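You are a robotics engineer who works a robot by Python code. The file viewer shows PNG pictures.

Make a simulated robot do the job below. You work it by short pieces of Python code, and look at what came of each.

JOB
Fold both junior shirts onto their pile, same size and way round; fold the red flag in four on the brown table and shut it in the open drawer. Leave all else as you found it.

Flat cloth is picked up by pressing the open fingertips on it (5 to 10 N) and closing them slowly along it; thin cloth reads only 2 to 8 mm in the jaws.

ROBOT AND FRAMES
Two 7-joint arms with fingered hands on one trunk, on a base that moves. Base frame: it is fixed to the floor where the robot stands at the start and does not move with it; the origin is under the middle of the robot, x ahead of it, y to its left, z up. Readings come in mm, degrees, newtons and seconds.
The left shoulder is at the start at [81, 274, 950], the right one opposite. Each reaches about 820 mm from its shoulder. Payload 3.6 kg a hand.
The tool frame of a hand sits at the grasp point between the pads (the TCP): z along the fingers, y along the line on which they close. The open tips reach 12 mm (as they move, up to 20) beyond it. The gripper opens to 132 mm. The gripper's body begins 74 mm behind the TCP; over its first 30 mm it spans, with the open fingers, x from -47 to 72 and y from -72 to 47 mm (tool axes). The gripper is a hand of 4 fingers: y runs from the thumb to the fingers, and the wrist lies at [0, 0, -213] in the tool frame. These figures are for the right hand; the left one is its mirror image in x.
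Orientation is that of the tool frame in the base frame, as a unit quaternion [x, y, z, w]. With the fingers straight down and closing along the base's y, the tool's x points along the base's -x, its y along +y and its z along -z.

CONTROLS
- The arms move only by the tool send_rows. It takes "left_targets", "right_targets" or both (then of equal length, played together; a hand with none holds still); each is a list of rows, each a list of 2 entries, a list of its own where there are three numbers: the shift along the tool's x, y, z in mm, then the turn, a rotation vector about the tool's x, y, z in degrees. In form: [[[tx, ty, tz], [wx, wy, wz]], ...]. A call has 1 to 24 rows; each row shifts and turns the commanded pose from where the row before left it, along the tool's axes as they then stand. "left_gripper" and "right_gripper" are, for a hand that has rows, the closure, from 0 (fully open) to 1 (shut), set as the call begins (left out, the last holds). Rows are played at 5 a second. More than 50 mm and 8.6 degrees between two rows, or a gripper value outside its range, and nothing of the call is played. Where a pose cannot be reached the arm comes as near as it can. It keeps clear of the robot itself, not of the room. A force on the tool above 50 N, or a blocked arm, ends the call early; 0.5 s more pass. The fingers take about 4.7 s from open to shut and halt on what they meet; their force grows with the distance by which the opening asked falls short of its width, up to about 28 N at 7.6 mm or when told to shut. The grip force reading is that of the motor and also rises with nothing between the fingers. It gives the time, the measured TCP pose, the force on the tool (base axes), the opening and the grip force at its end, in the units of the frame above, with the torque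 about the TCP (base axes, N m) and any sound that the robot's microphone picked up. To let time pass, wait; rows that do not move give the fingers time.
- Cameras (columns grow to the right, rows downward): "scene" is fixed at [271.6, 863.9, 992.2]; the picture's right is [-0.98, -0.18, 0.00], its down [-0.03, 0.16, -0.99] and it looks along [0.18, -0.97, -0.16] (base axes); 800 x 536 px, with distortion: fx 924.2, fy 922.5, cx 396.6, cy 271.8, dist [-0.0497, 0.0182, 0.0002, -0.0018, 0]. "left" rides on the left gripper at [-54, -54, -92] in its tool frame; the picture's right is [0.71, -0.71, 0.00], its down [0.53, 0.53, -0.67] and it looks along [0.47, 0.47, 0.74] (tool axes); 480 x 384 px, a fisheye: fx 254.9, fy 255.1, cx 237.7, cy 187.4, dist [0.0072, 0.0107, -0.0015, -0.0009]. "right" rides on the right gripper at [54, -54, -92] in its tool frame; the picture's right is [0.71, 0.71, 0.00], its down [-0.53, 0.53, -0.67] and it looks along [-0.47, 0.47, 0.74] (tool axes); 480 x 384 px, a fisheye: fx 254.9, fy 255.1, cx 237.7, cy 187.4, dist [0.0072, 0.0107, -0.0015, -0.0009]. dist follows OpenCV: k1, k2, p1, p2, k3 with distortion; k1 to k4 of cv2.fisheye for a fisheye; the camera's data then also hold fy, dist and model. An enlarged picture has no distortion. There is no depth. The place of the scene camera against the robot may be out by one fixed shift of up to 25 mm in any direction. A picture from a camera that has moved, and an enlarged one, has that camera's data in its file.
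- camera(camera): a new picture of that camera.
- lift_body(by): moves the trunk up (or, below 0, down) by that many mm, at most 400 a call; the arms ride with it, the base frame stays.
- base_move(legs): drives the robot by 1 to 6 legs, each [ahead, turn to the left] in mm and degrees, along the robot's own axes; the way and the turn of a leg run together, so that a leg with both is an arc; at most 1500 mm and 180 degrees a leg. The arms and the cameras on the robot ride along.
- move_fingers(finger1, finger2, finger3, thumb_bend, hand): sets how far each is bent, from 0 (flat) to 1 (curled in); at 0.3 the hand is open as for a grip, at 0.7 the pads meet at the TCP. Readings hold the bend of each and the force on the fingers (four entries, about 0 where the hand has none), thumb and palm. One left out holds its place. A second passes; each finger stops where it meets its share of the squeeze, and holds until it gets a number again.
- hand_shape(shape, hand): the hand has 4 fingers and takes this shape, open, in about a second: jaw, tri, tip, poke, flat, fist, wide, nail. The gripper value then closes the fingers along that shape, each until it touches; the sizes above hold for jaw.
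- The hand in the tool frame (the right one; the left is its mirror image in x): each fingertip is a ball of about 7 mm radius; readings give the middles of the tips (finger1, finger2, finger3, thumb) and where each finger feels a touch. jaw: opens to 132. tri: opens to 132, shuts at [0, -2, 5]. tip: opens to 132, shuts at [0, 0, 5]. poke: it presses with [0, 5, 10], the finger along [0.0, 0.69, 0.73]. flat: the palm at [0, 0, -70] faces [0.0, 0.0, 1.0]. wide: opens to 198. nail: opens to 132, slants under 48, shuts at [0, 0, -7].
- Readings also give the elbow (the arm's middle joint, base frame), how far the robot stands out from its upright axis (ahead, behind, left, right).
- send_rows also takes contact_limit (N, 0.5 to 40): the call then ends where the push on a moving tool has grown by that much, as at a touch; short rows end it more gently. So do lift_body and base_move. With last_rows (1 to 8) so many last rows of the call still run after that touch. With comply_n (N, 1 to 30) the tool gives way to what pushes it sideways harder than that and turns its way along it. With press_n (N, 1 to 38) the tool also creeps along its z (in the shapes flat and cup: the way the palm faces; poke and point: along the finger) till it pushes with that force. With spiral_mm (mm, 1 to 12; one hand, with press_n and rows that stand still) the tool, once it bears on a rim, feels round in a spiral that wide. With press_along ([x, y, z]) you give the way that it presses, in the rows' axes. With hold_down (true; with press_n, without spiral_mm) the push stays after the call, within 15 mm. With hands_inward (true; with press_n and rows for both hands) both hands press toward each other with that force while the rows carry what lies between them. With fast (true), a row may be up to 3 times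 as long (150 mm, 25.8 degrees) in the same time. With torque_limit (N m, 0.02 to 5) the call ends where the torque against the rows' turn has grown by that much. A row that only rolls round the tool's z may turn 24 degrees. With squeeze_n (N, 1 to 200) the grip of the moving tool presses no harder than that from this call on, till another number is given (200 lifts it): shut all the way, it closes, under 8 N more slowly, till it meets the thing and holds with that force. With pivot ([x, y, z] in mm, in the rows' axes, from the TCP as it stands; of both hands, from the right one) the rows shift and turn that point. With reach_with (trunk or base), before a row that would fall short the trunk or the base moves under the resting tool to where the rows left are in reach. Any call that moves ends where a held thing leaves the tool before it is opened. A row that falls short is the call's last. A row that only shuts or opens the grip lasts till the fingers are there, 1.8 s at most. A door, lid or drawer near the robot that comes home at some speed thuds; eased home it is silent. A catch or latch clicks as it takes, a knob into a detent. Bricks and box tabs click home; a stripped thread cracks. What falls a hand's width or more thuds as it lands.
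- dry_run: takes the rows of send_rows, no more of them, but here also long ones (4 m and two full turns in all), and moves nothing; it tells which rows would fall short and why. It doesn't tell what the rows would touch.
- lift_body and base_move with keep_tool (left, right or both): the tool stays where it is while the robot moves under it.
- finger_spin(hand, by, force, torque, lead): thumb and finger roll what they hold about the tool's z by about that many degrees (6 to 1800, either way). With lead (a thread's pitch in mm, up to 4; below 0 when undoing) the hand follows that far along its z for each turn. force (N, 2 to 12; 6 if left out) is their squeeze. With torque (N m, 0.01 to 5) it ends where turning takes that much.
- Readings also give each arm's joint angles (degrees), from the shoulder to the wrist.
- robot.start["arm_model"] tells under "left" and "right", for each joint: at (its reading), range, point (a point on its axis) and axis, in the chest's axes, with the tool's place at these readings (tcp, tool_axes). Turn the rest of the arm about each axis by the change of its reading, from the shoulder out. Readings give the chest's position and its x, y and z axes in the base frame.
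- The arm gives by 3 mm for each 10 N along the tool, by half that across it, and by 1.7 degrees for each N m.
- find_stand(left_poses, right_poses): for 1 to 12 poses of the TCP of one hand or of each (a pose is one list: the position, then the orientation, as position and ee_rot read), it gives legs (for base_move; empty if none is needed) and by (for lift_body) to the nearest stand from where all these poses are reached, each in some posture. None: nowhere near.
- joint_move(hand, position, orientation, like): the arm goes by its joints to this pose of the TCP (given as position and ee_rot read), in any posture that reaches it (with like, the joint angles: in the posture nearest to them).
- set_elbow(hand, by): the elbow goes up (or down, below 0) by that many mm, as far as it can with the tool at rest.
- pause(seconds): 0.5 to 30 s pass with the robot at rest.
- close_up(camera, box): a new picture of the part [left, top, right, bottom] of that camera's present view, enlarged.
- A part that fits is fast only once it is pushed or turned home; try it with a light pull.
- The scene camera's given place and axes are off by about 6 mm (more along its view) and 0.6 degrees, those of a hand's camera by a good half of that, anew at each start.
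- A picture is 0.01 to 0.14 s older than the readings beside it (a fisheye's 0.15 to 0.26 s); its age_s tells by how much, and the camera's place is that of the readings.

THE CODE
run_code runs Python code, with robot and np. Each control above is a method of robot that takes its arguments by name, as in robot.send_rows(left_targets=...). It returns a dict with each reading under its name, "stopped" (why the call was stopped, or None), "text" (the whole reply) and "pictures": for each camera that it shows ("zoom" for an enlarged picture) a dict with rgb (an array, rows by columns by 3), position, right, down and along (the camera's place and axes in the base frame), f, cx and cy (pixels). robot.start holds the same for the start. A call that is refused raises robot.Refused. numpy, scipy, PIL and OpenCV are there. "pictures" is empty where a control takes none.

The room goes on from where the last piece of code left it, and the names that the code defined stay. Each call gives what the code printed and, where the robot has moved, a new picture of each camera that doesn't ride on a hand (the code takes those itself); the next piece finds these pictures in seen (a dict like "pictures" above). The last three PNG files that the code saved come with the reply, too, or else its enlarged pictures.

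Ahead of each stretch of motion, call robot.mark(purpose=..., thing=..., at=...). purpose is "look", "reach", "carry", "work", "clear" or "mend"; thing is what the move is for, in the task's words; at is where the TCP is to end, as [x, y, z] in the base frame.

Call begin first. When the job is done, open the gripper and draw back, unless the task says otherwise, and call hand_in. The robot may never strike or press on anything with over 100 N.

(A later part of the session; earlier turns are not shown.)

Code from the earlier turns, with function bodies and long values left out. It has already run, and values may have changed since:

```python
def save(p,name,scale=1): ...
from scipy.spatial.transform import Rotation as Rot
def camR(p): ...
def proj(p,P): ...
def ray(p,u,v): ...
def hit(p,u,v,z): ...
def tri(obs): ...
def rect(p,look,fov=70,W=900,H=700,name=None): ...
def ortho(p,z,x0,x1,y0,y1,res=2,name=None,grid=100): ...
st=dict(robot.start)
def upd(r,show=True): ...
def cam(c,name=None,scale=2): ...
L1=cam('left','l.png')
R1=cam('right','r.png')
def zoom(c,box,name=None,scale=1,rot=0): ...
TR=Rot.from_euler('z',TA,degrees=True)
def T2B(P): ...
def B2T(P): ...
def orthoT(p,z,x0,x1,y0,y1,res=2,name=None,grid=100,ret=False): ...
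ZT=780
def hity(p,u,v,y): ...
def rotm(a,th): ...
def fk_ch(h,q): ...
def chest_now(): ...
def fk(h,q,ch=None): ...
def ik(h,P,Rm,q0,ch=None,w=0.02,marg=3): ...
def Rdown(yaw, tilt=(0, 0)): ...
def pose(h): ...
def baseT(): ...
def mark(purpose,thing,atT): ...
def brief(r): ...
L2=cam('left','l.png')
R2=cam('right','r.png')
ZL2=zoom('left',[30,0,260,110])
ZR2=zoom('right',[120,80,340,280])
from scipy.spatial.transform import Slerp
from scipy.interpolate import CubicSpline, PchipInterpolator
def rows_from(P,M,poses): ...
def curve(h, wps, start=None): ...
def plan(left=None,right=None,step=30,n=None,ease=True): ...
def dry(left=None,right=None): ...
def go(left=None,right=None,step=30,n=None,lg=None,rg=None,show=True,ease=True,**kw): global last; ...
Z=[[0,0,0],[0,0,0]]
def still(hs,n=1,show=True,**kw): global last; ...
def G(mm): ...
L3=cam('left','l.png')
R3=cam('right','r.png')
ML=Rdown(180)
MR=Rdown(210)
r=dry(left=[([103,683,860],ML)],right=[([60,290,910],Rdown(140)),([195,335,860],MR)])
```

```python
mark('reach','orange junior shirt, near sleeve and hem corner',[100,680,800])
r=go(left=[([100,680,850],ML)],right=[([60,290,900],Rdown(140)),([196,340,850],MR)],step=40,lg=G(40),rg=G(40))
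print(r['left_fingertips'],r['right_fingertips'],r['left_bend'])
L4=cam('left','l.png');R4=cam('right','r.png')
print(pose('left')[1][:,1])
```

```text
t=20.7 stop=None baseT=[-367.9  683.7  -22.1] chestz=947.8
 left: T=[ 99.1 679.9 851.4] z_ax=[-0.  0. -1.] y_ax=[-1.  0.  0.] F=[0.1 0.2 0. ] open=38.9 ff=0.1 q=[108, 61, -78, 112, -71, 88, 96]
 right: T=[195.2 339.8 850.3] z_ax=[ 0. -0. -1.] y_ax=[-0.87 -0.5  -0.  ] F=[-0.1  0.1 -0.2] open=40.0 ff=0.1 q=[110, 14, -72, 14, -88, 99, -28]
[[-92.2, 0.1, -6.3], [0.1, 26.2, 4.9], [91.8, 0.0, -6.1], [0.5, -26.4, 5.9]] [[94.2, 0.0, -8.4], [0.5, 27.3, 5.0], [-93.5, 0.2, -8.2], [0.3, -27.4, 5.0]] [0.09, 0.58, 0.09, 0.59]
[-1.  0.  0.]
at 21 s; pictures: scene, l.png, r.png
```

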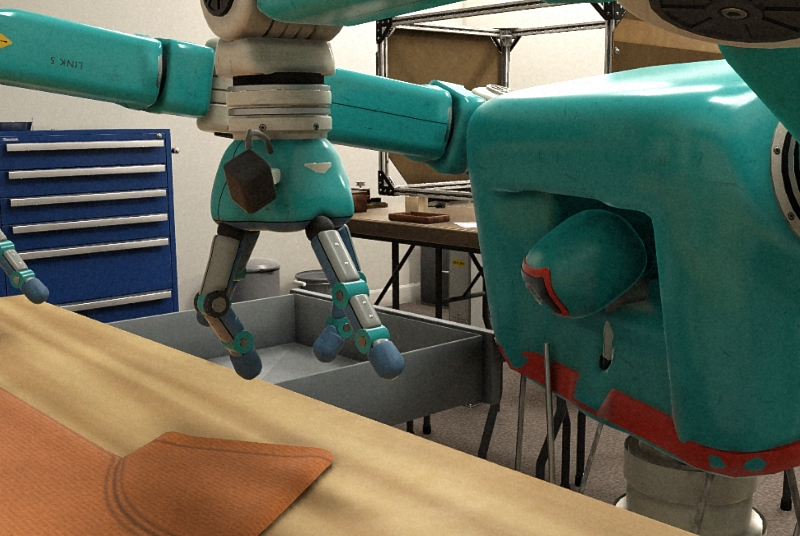

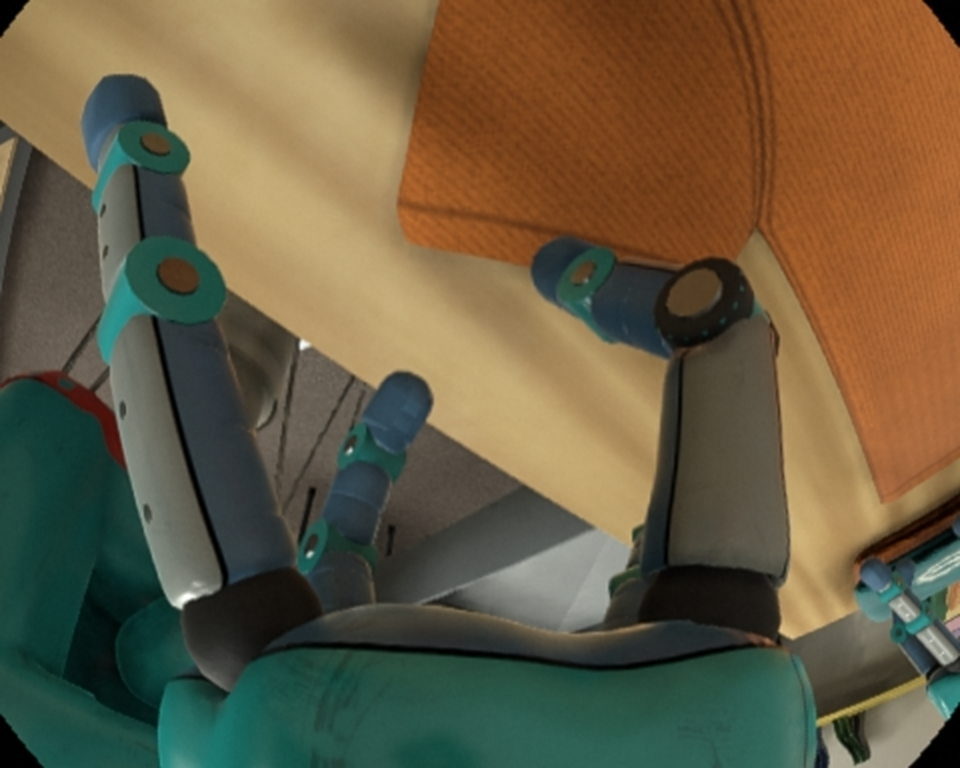

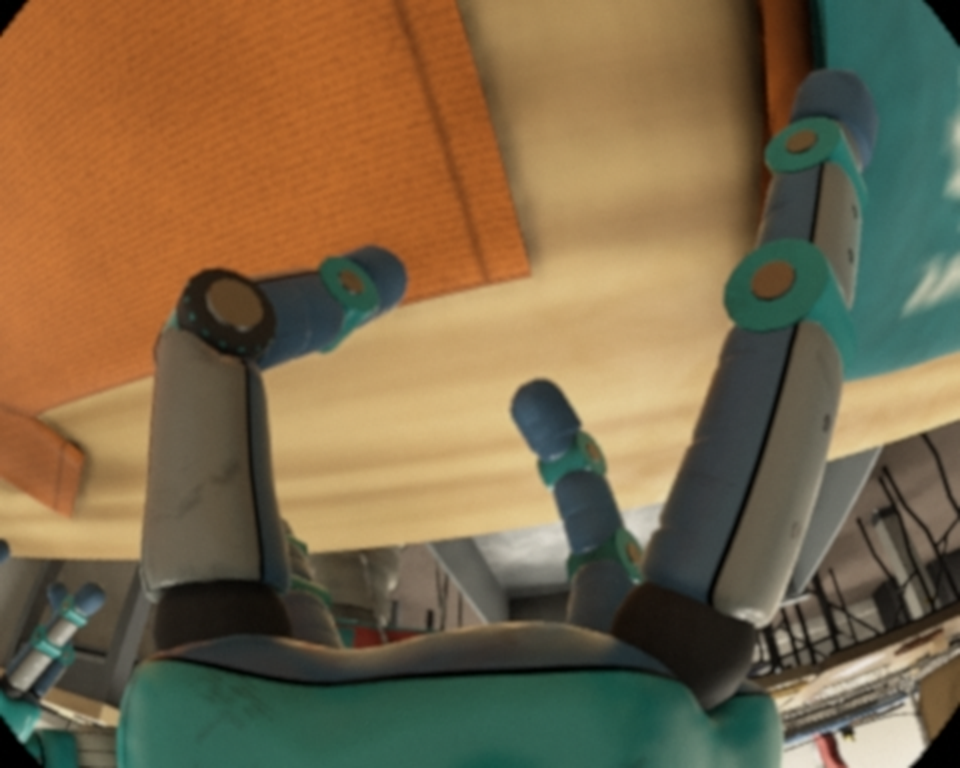

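```python
def hT(p,u,v,z=785,s=2): return B2T(hit(p,u/s,v/s,z)).round(1)
print('sleeve',hT(L4,405,241),hT(L4,405,241,792),'hem',hT(R4,529,274),hT(L4,885,502))
X,e=tri([(L3,459/2,311/2),(L4,405/2,241/2),(R4,69/2,516/2)]); print(B2T(X),e)
X,e=tri([(R2,492/2,298/2),(R4,529/2,274/2),(R3,501/2,560/2),(L4,885/2,502/2)]); print(B2T(X),e)
# fingertip check
def tips(h):
    P=np.array(st[h+'_position']); M=Rot.from_quat(st[h+'_ee_rot']).as_matrix(); return P+np.array(st[h+'_fingertips'])@M.T
print(proj(L4,tips('left'))*2); print(proj(R4,tips('right'))*2); print(proj(seen['scene'],tips('left')),proj(seen['scene'],tips('right')))
print('pile edge',hT(R4,762,100,800),hT(R4,815,30,822))
print(B2T(tips('right')))
```

```text
sleeve [ 79.7 695.4 785. ] [ 83.  697.2 792. ] hem [174.4 326.4 785. ] [183.  317.1 785. ]
[ 80.68 694.98 789.57] [2.45367820053855, 1.775685234056628, 2.0367857904092084]
[179.72 323.6  788.09] [1.990113972182332, 3.9447021673375153, 2.0626936304431185, 2.8937547074786747]
[[125.5  117.3 ]
 [407.52 400.22]
 [668.76 519.  ]
 [560.8  279.99]]
[[842.88 107.75]
 [551.89 397.15]
 [281.35 524.95]
 [392.03 272.41]]
[[405.72 381.47]
 [335.61 360.39]
 [219.66 325.55]
 [264.18 377.69]] [[-135.79  284.88]
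 [ -21.65  301.52]
 [  49.49  298.63]
 [ -72.24  314.27]]
pile edge [227.9 244.7 800. ] [251.7 239.5 822. ]
[[242.24 258.23 858.89]
 [171.82 325.77 845.3 ]
 [148.37 420.77 858.31]
 [219.12 353.25 845.3 ]]
at 21 s; pictures: none, as the robot has not moved
```

```python
r=go(left=[([100,681,808],ML)],right=[([196,342,808],MR)],step=15)
r=still(['left','right'],6,press_n=6)
print(r['text'])
L5=cam('left','l.png');R5=cam('right','r.png')
```

```text
t=22.4 stop=None baseT=[-367.9  683.7  -22.1] chestz=947.8
 left: T=[ 99.9 681.2 807.4] z_ax=[ 0.   -0.01 -1.  ] y_ax=[-1. -0. -0.] F=[0.4 0.2 0. ] open=38.9 ff=0.0 q=[104, 61, -80, 115, -77, 84, 97]
 right: T=[195.3 342.3 809.3] z_ax=[ 0. -0. -1.] y_ax=[-0.87 -0.5  -0.  ] F=[ 0.1 -0.3 -0.1] open=40.0 ff=0.1 q=[105, 18, -73, 26, -88, 95, -22]
t=24.1 stop=None baseT=[-367.9  683.7  -22.1] chestz=948.0
 left: T=[100.8 681.2 795.1] z_ax=[ 0.01 -0.01 -1.  ] y_ax=[-1.   -0.   -0.01] F=[0.6 0.7 4.3] open=39.1 ff=0.1 q=[102, 60, -81, 115, -79, 83, 98]
 right: T=[195.9 342.7 797.5] z_ax=[ 0.01 -0.   -1.  ] y_ax=[-0.87 -0.5  -0.01] F=[ 1.1 -0.   5.1] open=40.6 ff=0.1 q=[104, 19, -73, 28, -88, 94, -21]
time_s: 24.1
left_position: [425.1, 347.8, 795.1]
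left_ee_rot: [0.948, -0.32, 0.004, -0.002]
left_force: [-0.2, 0.9, 4.3]
left_mean force: [0.2, 0.37, 1.13]
left_ft_torque: [0.07, -0.06, 0.01]
left_opening: 39.1
left_finger_force: 0.1
left_shape: tip
left_bend: [0.09, 0.58, 0.09, 0.58]
left_finger forces: [0.0, 0.1, 0.0, 0.0, 0.0, 0.0]
left_fingertips: [[-92.2, 0.1, -6.3], [0.1, 26.2, 4.9], [91.8, 0.0, -6.1], [-0.2, -25.9, 4.5]]
left_joint angles: [102.5, 60.3, -80.6, 115.0, -78.8, 82.8, 97.7]
left_elbow: [199.8, 529.0, 1038.0]
right_position: [751.7, 217.8, 797.5]
right_ee_rot: [0.998, -0.065, 0.002, -0.003]
right_force: [0.7, 0.9, 5.1]
right_mean force: [0.39, 0.21, 1.5]
right_ft_torque: [0.11, 0.01, 0.0]
right_opening: 40.6
right_finger_force: 0.1
right_shape: tip
right_bend: [0.06, 0.58, 0.06, 0.57]
right_finger forces: [0.1, 0.0, 0.1, 0.1, 0.0, 0.0]
right_fingertips: [[94.2, 0.0, -8.4], [0.5, 27.3, 5.0], [-93.5, 0.2, -8.2], [-0.3, -25.6, 5.5]]
right_joint angles: [103.9, 18.7, -72.9, 28.5, -88.1, 93.5, -20.7]
right_elbow: [589.1, -24.0, 991.0]
left joints allow a turn about the tool's z of: [270.0, -70.0]
right joints allow a turn about the tool's z of: [190.0, -150.0]
trunk travel left (down, up): [-225.0, 451.0]
robot x, y, heading: [138.4, -23.0, 30.5]
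stands out: [760.0, 260.0, 510.0, 340.0]
chest position: [167.8, -2.6, 948.0]
chest axes: [[0.8496, 0.5021, -0.1616], [-0.5088, 0.8609, -0.0001], [0.1391, 0.0823, 0.9869]]
at 24 s; pictures: scene, l.png, r.png
```

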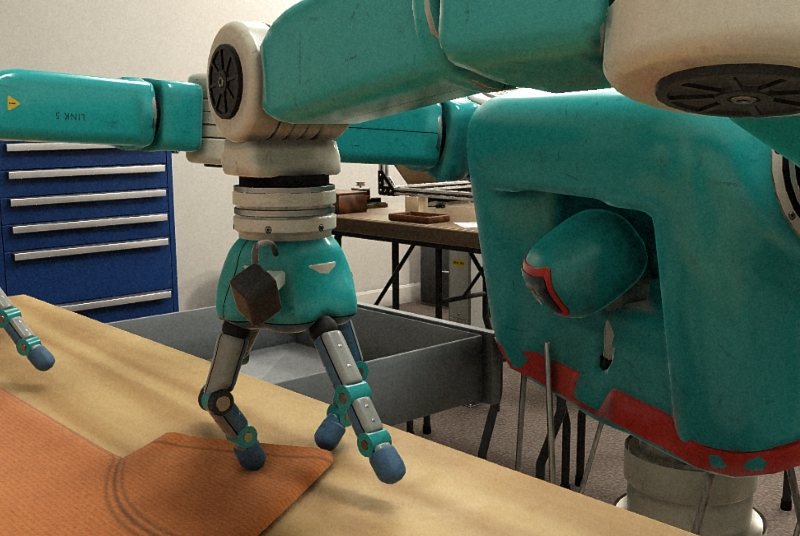

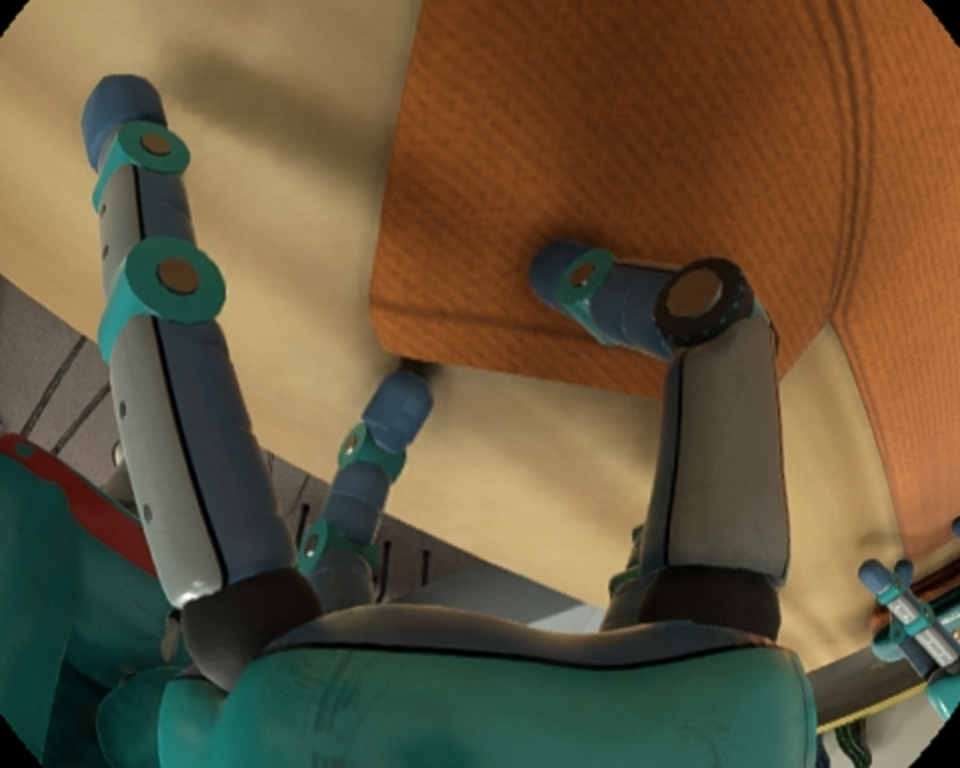

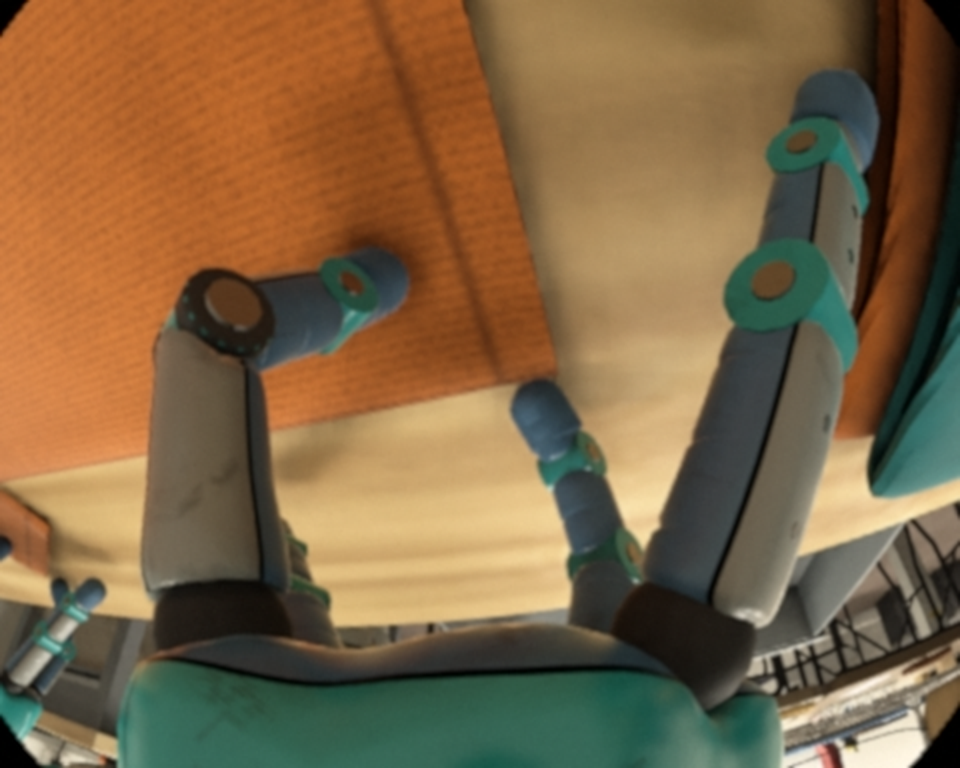

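```python
mark('work','orange junior shirt, pinch',[100,681,795])
r=still(['left','right'],8,press_n=7,left_gripper=1,right_gripper=1)
print(r['left_fingertips'],r['right_fingertips'],r['left_finger forces'],r['right_finger forces'])
L6=cam('left','l.png');R6=cam('right','r.png')
```

```text
t=27.7 stop=None baseT=[-367.9  683.7  -22.1] chestz=947.9
 left: T=[ 99.7 680.7 795.8] z_ax=[ 0.   -0.01 -1.  ] y_ax=[-1. -0. -0.] F=[0.5 0.8 7.7] open=0.0 ff=28.5 q=[102, 60, -80, 115, -79, 83, 98]
 right: T=[195.1 342.6 798. ] z_ax=[ 0.  0. -1.] y_ax=[-0.87 -0.5  -0.  ] F=[ 0.3 -0.   6.8] open=0.0 ff=28.1 q=[104, 18, -73, 27, -88, 94, -22]
[[-85.2, -0.1, -0.2], [-0.8, 5.5, 5.9], [85.7, 0.3, 0.1], [-0.6, -6.9, 5.3]] [[75.8, -0.3, 3.6], [0.8, 3.9, 6.4], [-75.0, 0.1, 3.5], [-0.6, -9.1, 4.1]] [0.1, 3.5, 0.0, 0.0, 0.0, 0.0] [0.1, 3.8, 0.1, 0.0, 0.0, 0.0]
at 28 s; pictures: scene, l.png, r.png
```

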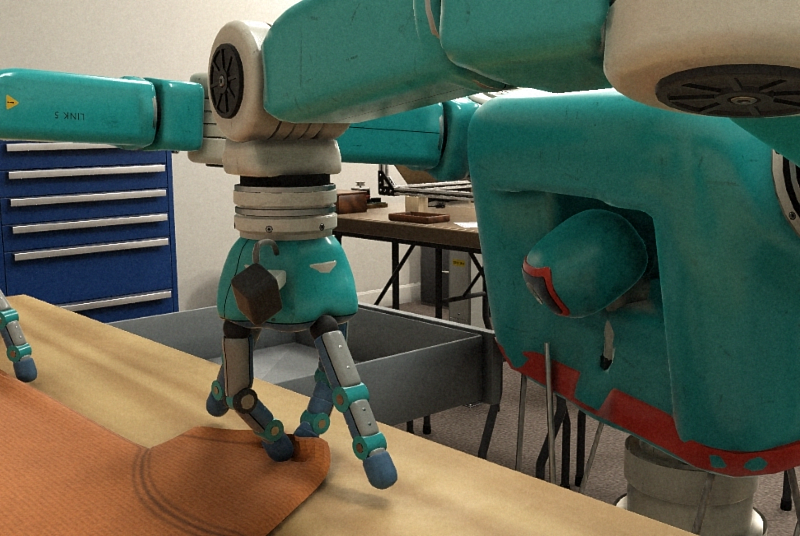

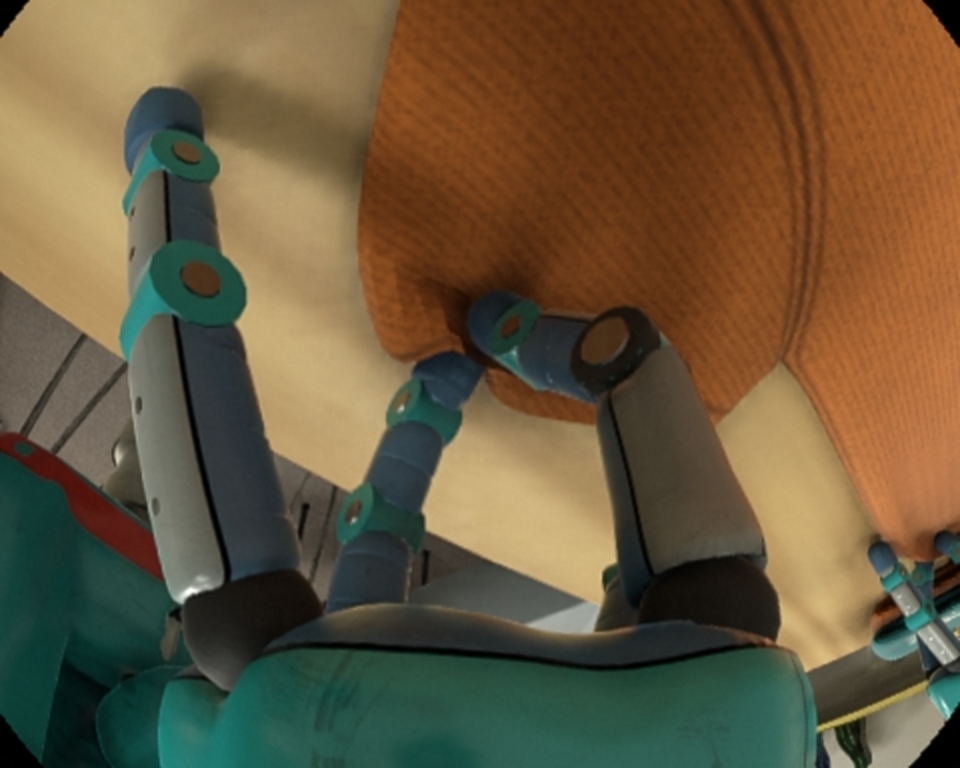

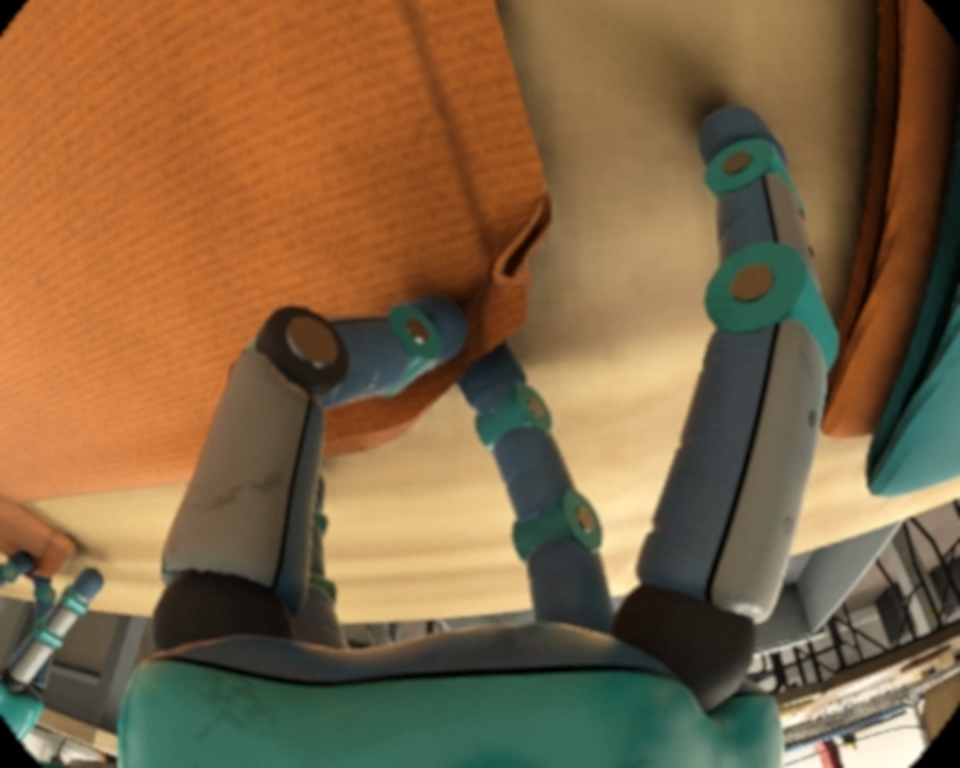

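```python
r=dry(left=[([80,681,808],ML),([-50,683,808],ML)],right=[([175,345,808],MR),([42,350,808],MR)])
mark('carry','orange junior shirt, into reach',[-50,683,808])
r=go(left=[([85,681,808],ML),([30,682,808],ML)],right=[([180,345,808],MR),([124,348,808],MR)],step=15)
L7=cam('left','l.png');R7=cam('right','r.png')
```

```text
every row is in reach
left fingertips at the last pose, as now bent (base frame): [[264.0, 281.0, 805.0], [328.0, 225.0, 798.0], [399.0, 178.0, 804.0], [335.0, 234.0, 799.0]]
right fingertips at the last pose, as now bent (base frame): [[729.0, 90.0, 800.0], [653.0, 96.0, 799.0], [579.0, 109.0, 801.0], [655.0, 109.0, 800.0]]
t=29.1 stop=None baseT=[-367.9  683.7  -22.1] chestz=947.8
 left: T=[ 30.5 682.1 804.2] z_ax=[ 0.    0.01 -1.  ] y_ax=[-1. -0. -0.] F=[0.2 0.2 0.2] open=0.0 ff=27.2 q=[105, 58, -79, 126, -77, 83, 112]
 right: T=[124.3 347.8 804.6] z_ax=[-0.  0. -1.] y_ax=[-0.87 -0.5   0.  ] F=[ 0.5  0.1 -0.1] open=0.0 ff=28.1 q=[99, 38, -71, 69, -86, 95, 1]
at 29 s; pictures: scene, l.png, r.png
```

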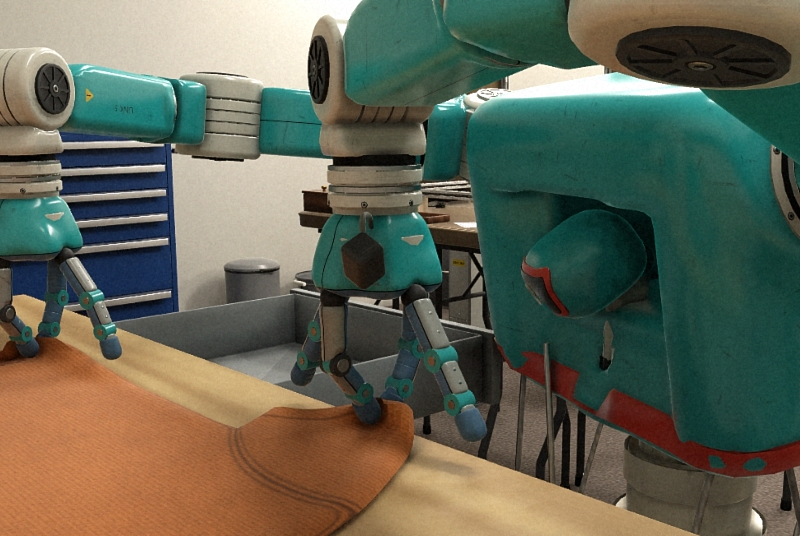

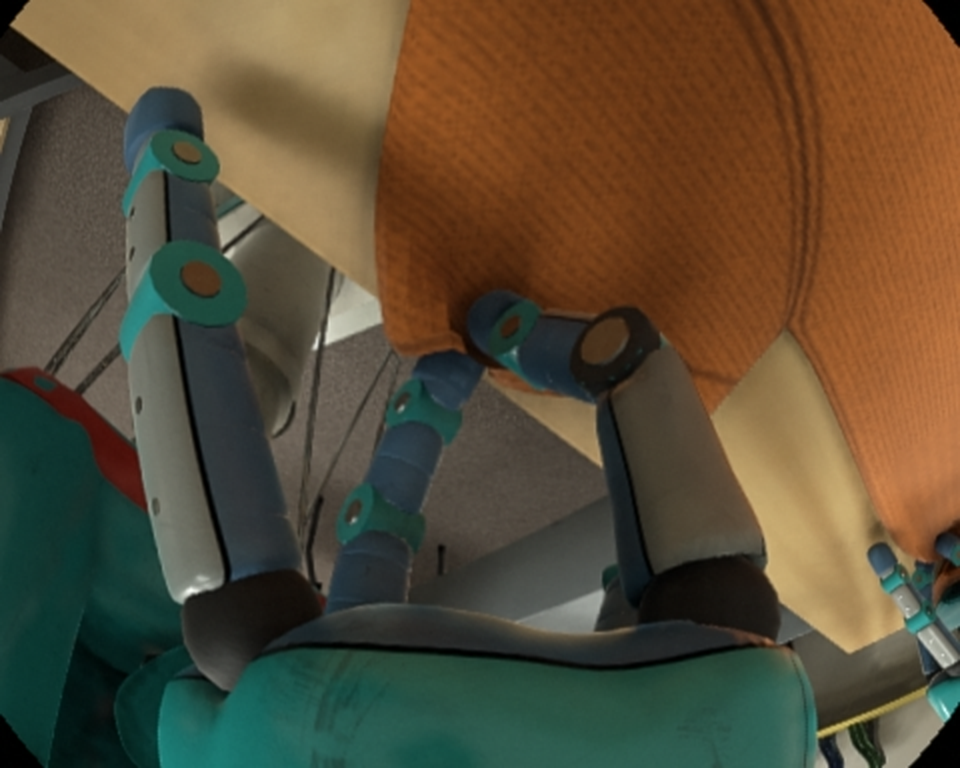

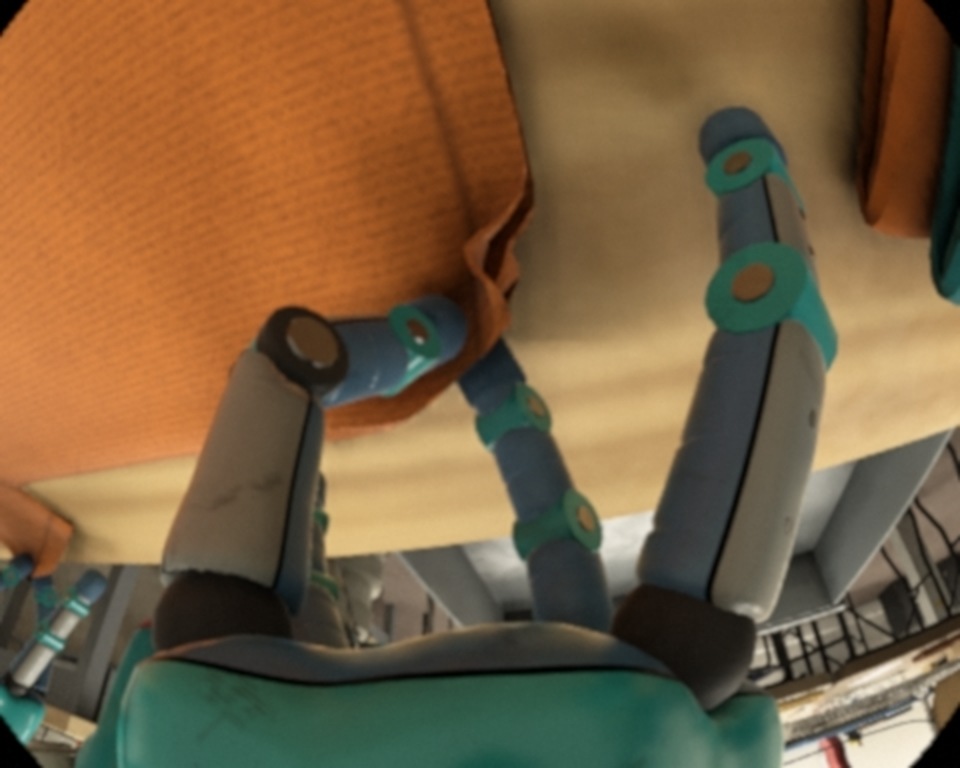

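```python
r=go(left=[([-50,683,808],ML)],right=[([42,350,808],MR)],step=15)
L8=cam('left');R8=cam('right')
ZL=zoom('left',[0,0,480,384]); ZR=zoom('right',[0,0,480,384])
ZT=785
orthoT(L8,ZT,-150,550,200,900,1,'o0.png',50); orthoT(R8,ZT,-150,550,200,900,1,'o1.png',50);orthoT(ZL,ZT,-150,550,200,900,1,'o2.png',50)
```

```text
t=30.8 stop=None baseT=[-367.9  683.7  -22.1] chestz=947.6
 left: T=[-50.  683.6 808.1] z_ax=[-0. -0. -1.] y_ax=[-1. -0.  0.] F=[ 0.4  0.1 -0.1] open=0.0 ff=27.7 q=[110, 53, -77, 137, -75, 80, 129]
 right: T=[ 42.1 348.9 807.6] z_ax=[-0. -0. -1.] y_ax=[-0.86 -0.51  0.  ] F=[ 0.5  0.1 -0.5] open=0.0 ff=28.2 q=[96, 51, -69, 96, -84, 94, 13]
at 31 s; pictures: scene, o0.png, o1.png, o2.png
```

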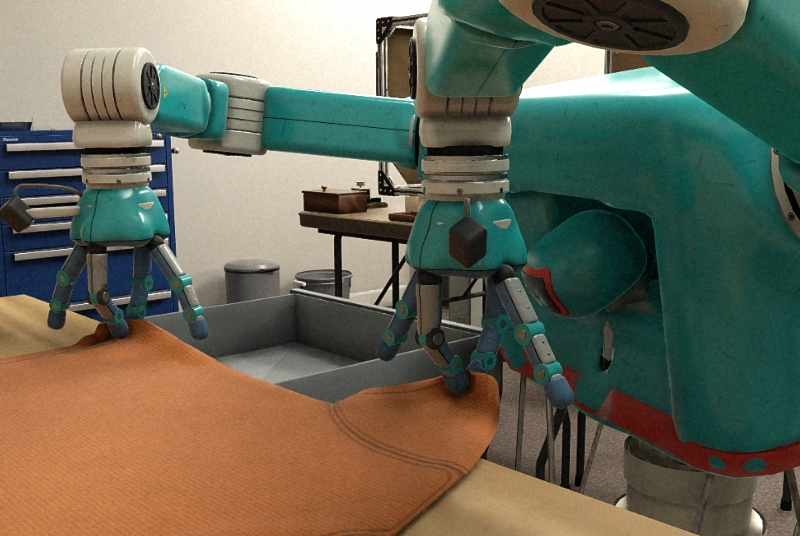

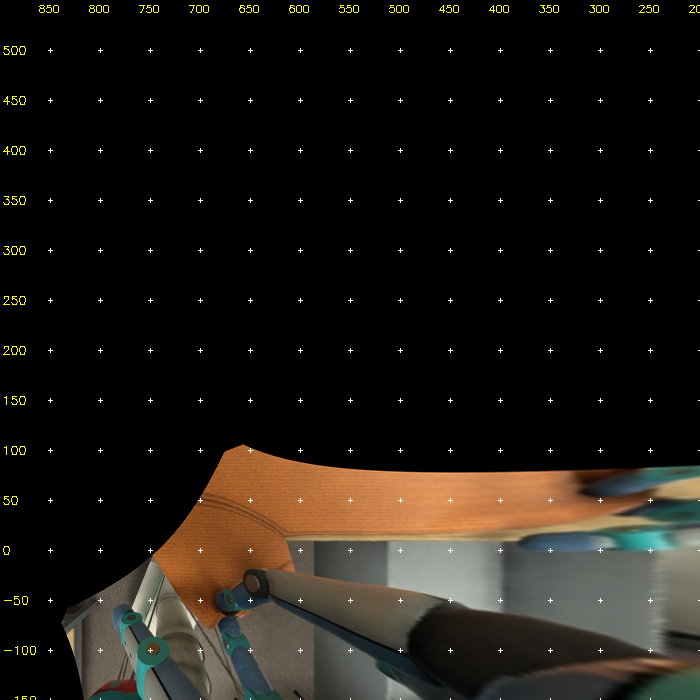

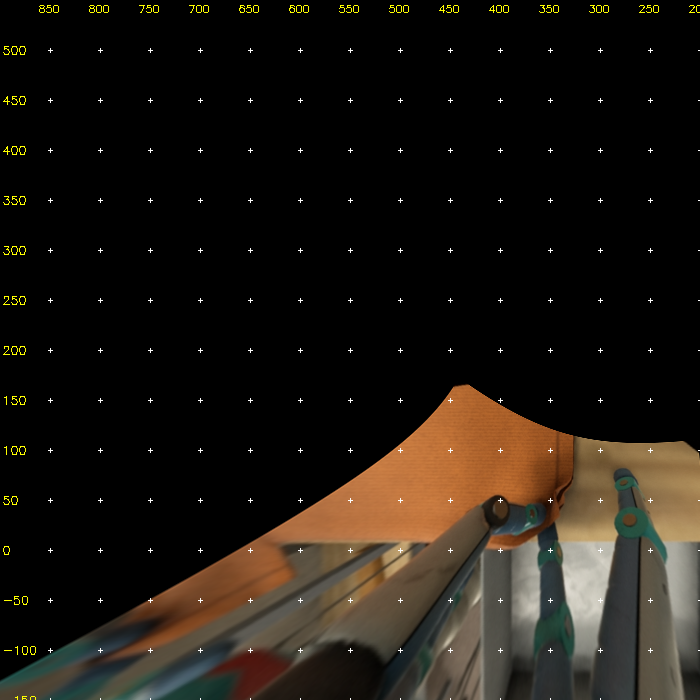

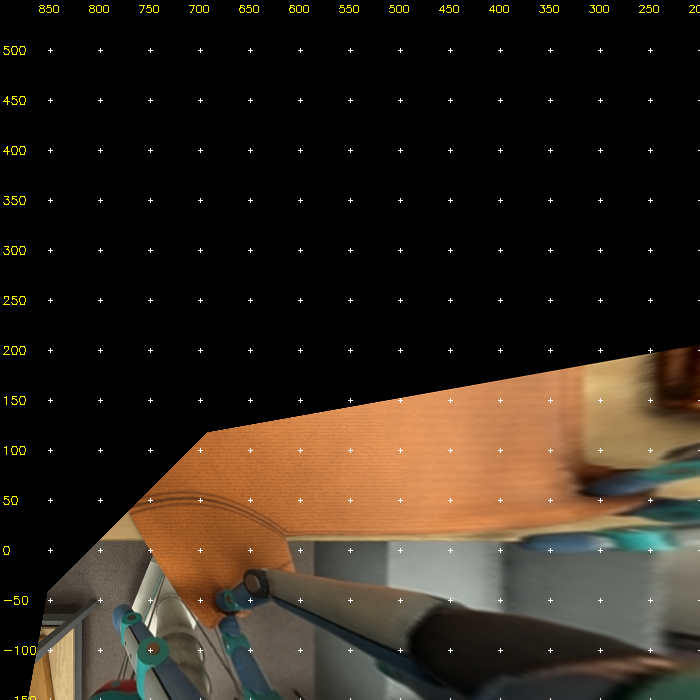

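```python
def arc(P0,P1,H,M0,M1,n=8,skew=1.0):
    P0=np.array(P0,float);P1=np.array(P1,float); sl=Slerp([0,1],Rot.from_matrix([M0,M1])); w=[]
    for k in range(1,n+1):
        a=np.pi*k/n; s=(1-np.cos(a))/2
        P=P0+(P1-P0)*s; P[2]+=H*np.sin(a)**skew
        w.append((P,sl(s).as_matrix()))
    return w
PL,_=pose('left');PR,_=pose('right')
wl=arc(PL,[230,683,815],115,ML,ML); wr=arc(PR,[143,349,813],36,MR,Rdown(150))
dry(left=wl,right=wr)
mark('work','orange junior shirt, fold near side',[230,683,815])
r=go(left=wl,right=wr,step=20)
L9=cam('left','l.png');R9=cam('right','r.png')
```

```text
every row is in reach
left fingertips at the last pose, as now bent (base frame): [[435.0, 503.0, 816.0], [499.0, 446.0, 809.0], [570.0, 399.0, 815.0], [507.0, 456.0, 811.0]]
right fingertips at the last pose, as now bent (base frame): [[744.0, 110.0, 809.0], [711.0, 178.0, 807.0], [686.0, 249.0, 809.0], [723.0, 183.0, 809.0]]
t=35.5 stop=None baseT=[-367.9  683.7  -22.1] chestz=946.8
 left: T=[229.2 682.3 815.6] z_ax=[ 0.  0. -1.] y_ax=[-1. -0. -0.] F=[-0.   0.2  0.3] open=0.0 ff=27.8 q=[100, 56, -78, 85, -79, 90, 73]
 right: T=[143.3 349.  813.4] z_ax=[ 0.  0. -1.] y_ax=[-0.86  0.5  -0.  ] F=[-0.2  0.4 -0.3] open=0.0 ff=28.1 q=[102, 34, -73, 62, -85, 94, 57]
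at 36 s; pictures: scene, l.png, r.png
```

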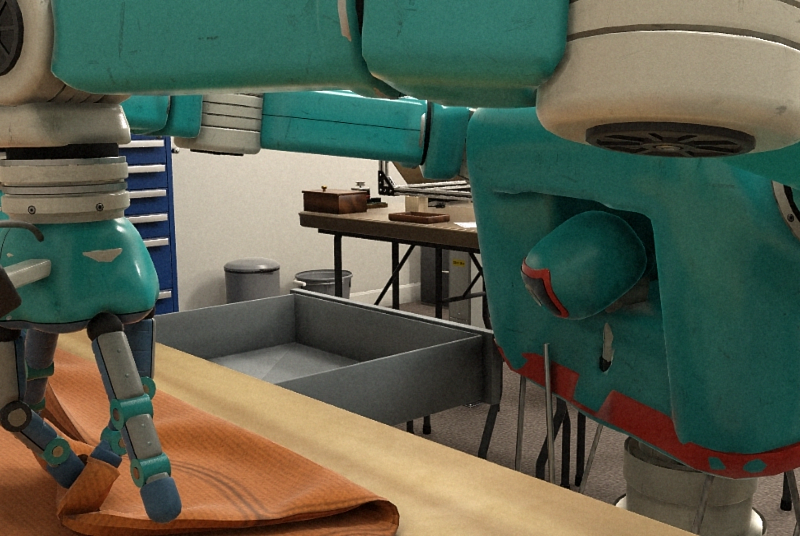

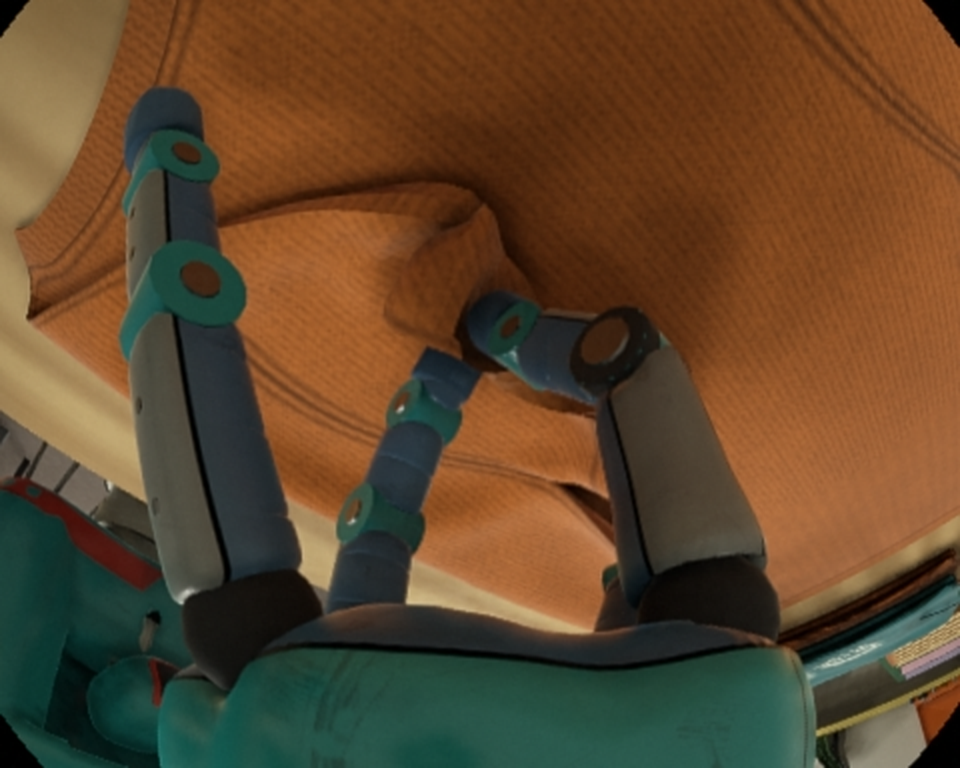

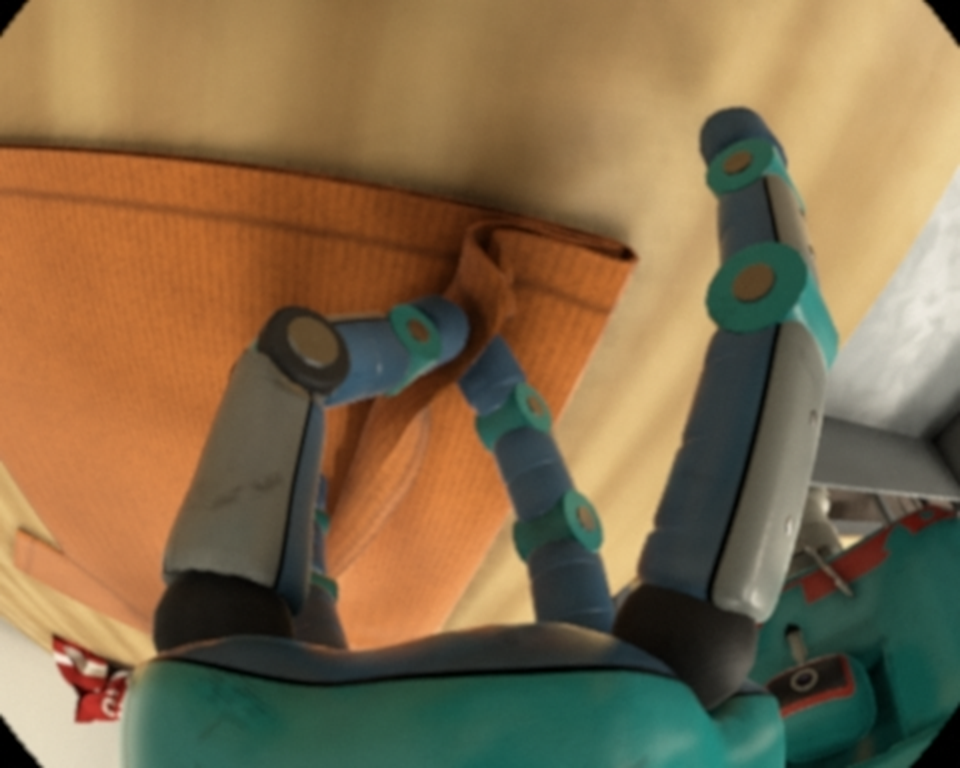

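```python
print('crease',hT(L9,28,320,790),hT(L9,120,385,790),hT(L9,300,505,790),hT(L9,585,626,790),hT(R9,638,258,788),hT(R9,560,410,788),hT(R9,445,625,788))
print('hem far',hT(L9,958,512), 'collar',hT(L9,17,230),'sleeve far',hT(R9,18,530),hT(R9,14,570))
a=orthoT(L9,788,0,450,250,850,0.75,'o0.png',50); b=orthoT(R9,788,0,450,250,850,0.75,'o1.png',50)
```

```text
crease [111.2 799.8 790. ] [110.9 754.3 790. ] [101.7 663.5 790. ] [102.7 453.8 790. ] [104.8 326.2 788. ] [104.9 385.8 788. ] [ 99.8 591.7 788. ]
hem far [362.6 310.9 785. ] collar [143.  815.9 785. ] sleeve far [425.2 617.9 785. ] [498.3 736.2 785. ]
at 36 s; pictures: o0.png, o1.png
```

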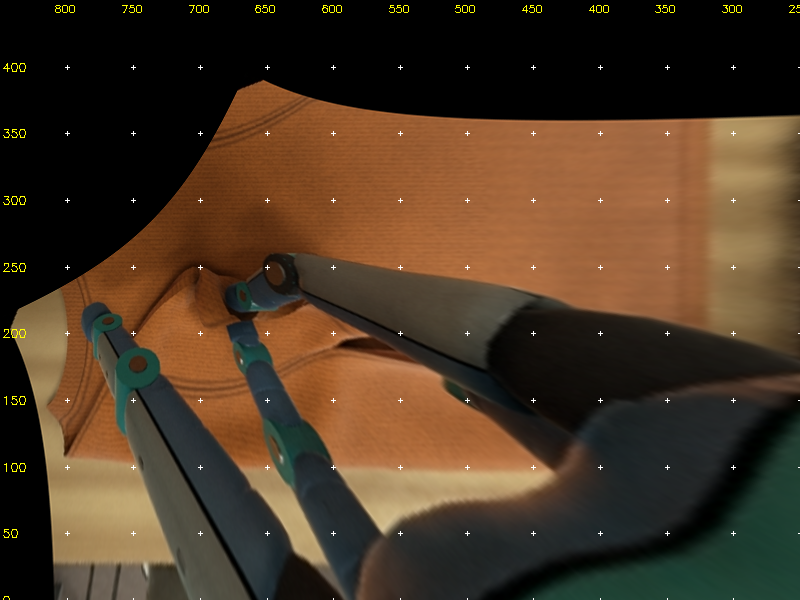

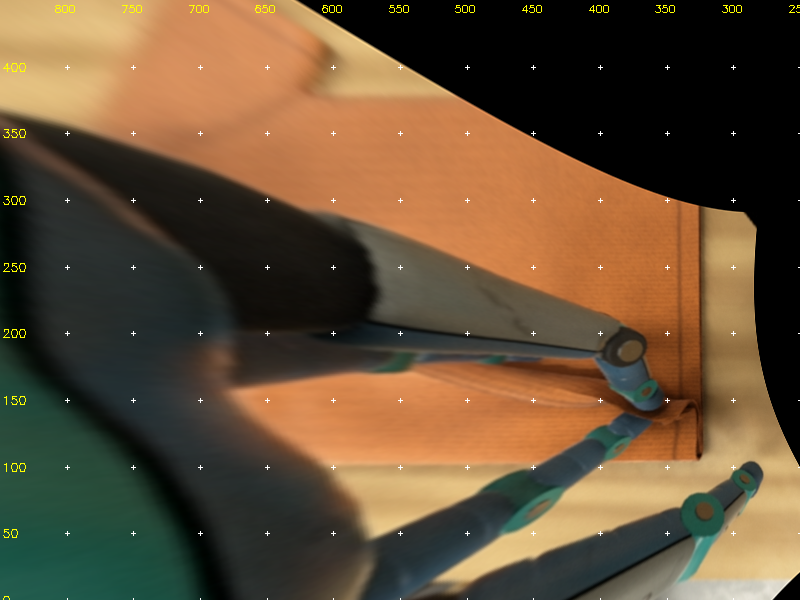

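```python
mark('clear','orange junior shirt',[300,683,900])
still(['left','right'],1,show=False,left_gripper=G(26),right_gripper=G(26))
r=go(left=[([245,683,812],ML),([285,683,814],ML),([290,680,900],Rdown(170))],right=[([158,346,809],None),([195,343,811],None),([205,345,900],None)],step=15)
L10=cam('left','l.png');R10=cam('right','r.png')
```

```text
t=39.1 stop=None baseT=[-367.9  683.7  -22.1] chestz=948.0
 left: T=[288.1 682.3 829. ] z_ax=[-0.  0. -1.] y_ax=[-1.    0.07  0.  ] F=[ 0.2 -0.1  0.2] open=26.4 ff=0.0 q=[102, 50, -78, 65, -80, 94, 56]
 right: T=[198.9 343.6 824.2] z_ax=[ 0.  0. -1.] y_ax=[-0.86  0.5  -0.  ] F=[ 0.2  0.  -0.3] open=26.4 ff=0.0 q=[110, 9, -77, 6, -84, 96, 28]
at 39 s; pictures: scene, l.png, r.png
```

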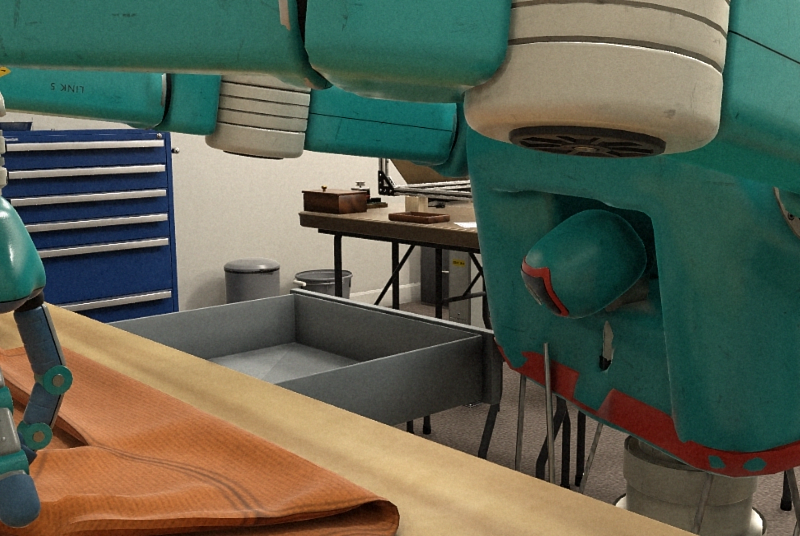

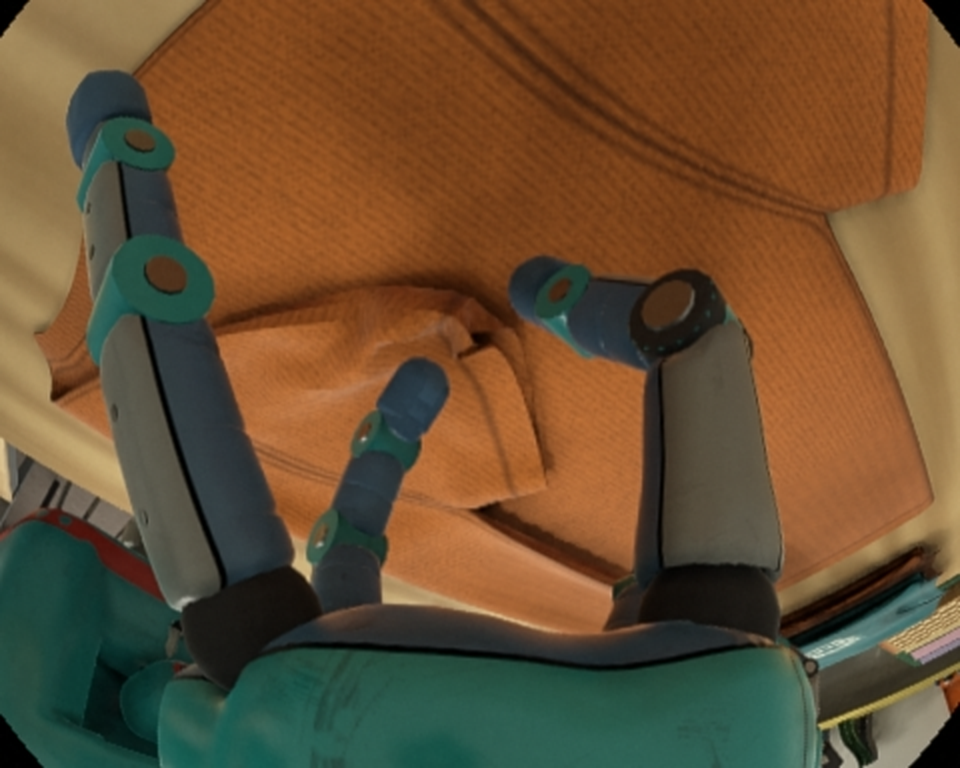

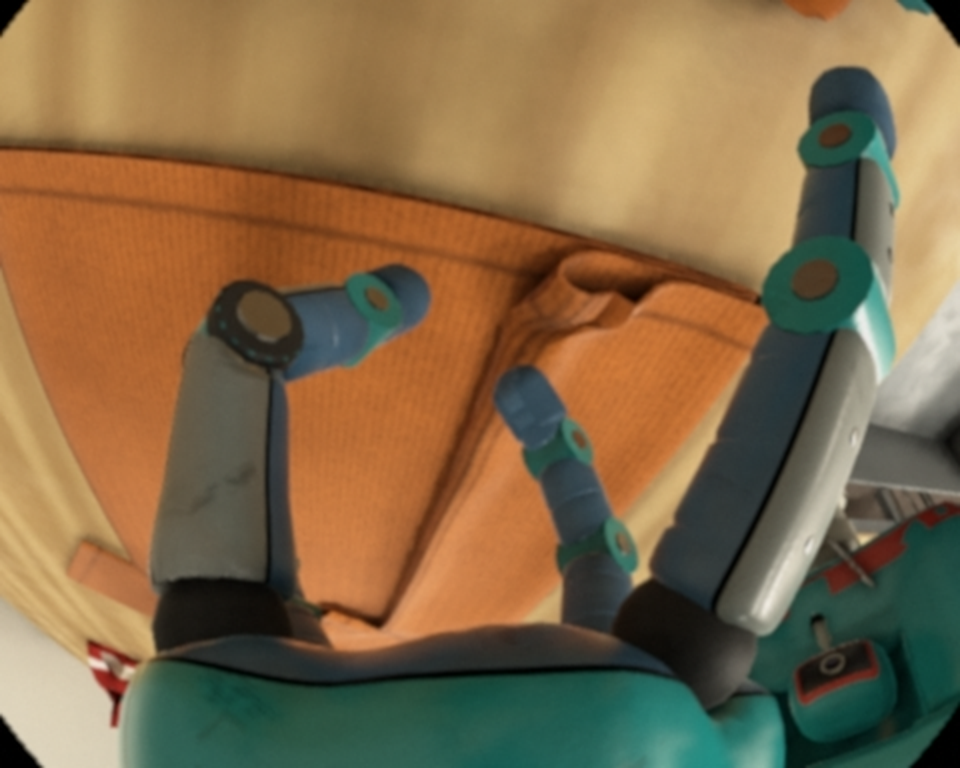

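```python
print(last['text'][:600])
def brief(r):
    s=f"t={r.get('time_s')} stop={r.get('stopped')} baseT={baseT().round(1)} chestz={st['chest position'][2]}"
    for h in('left','right'):
        P,M=pose(h); F=np.array(st[h+'_force'])@TR.as_matrix()
        s+=f"\n {h}: T={P.round(1)} z_ax={M[:,2].round(2)} y_ax={M[:,1].round(2)} F={F.round(1)} open={st[h+'_opening']} ff={st[h+'_finger_force']} q={np.round(st[h+'_joint angles']).astype(int).tolist()}"
    known=('time_s','left_','right_','left joints','right joints','trunk travel','robot x','stands out','chest ')
    for l in r['text'].split('\n'):
        if l and not l.startswith(known): s+='\n  >> '+l
    print(s)
zoom('right',[190,90,370,270],'z0.png',2); zoom('left',[130,110,310,290],'z1.png',2)
```

```text
time_s: 39.1
left_position: [538.0, 497.3, 829.0]
left_ee_rot: [0.935, -0.353, -0.001, 0.002]
left_force: [0.2, 0.1, 0.2]
left_ft_torque: [-0.02, 0.02, 0.01]
left_opening: 26.4
left_finger_force: 0.0
left_shape: tip
left_bend: [0.06, 0.62, 0.06, 0.62]
left_finger forces: [0.0, 0.1, 0.0, 0.1, 0.1, 0.1]
left_fingertips: [[-93.9, 0.0, -8.2], [-0.1, 19.4, 4.8], [94.6, 0.7, -8.1], [0.1, -20.4, 4.9]]
left_joint angles: [101.5, 49.7, -77.5, 65.3, -79.9, 93.5, 55.5]
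left_elbow: [249.0, 503.0, 1022.1]
right_position: [752.9, 220.7, 824.2]
right_ee_rot: [0.831, -0.556, -0.001, -0.001]
right_force: [0.1,
at 39 s; pictures: z0.png, z1.png
```

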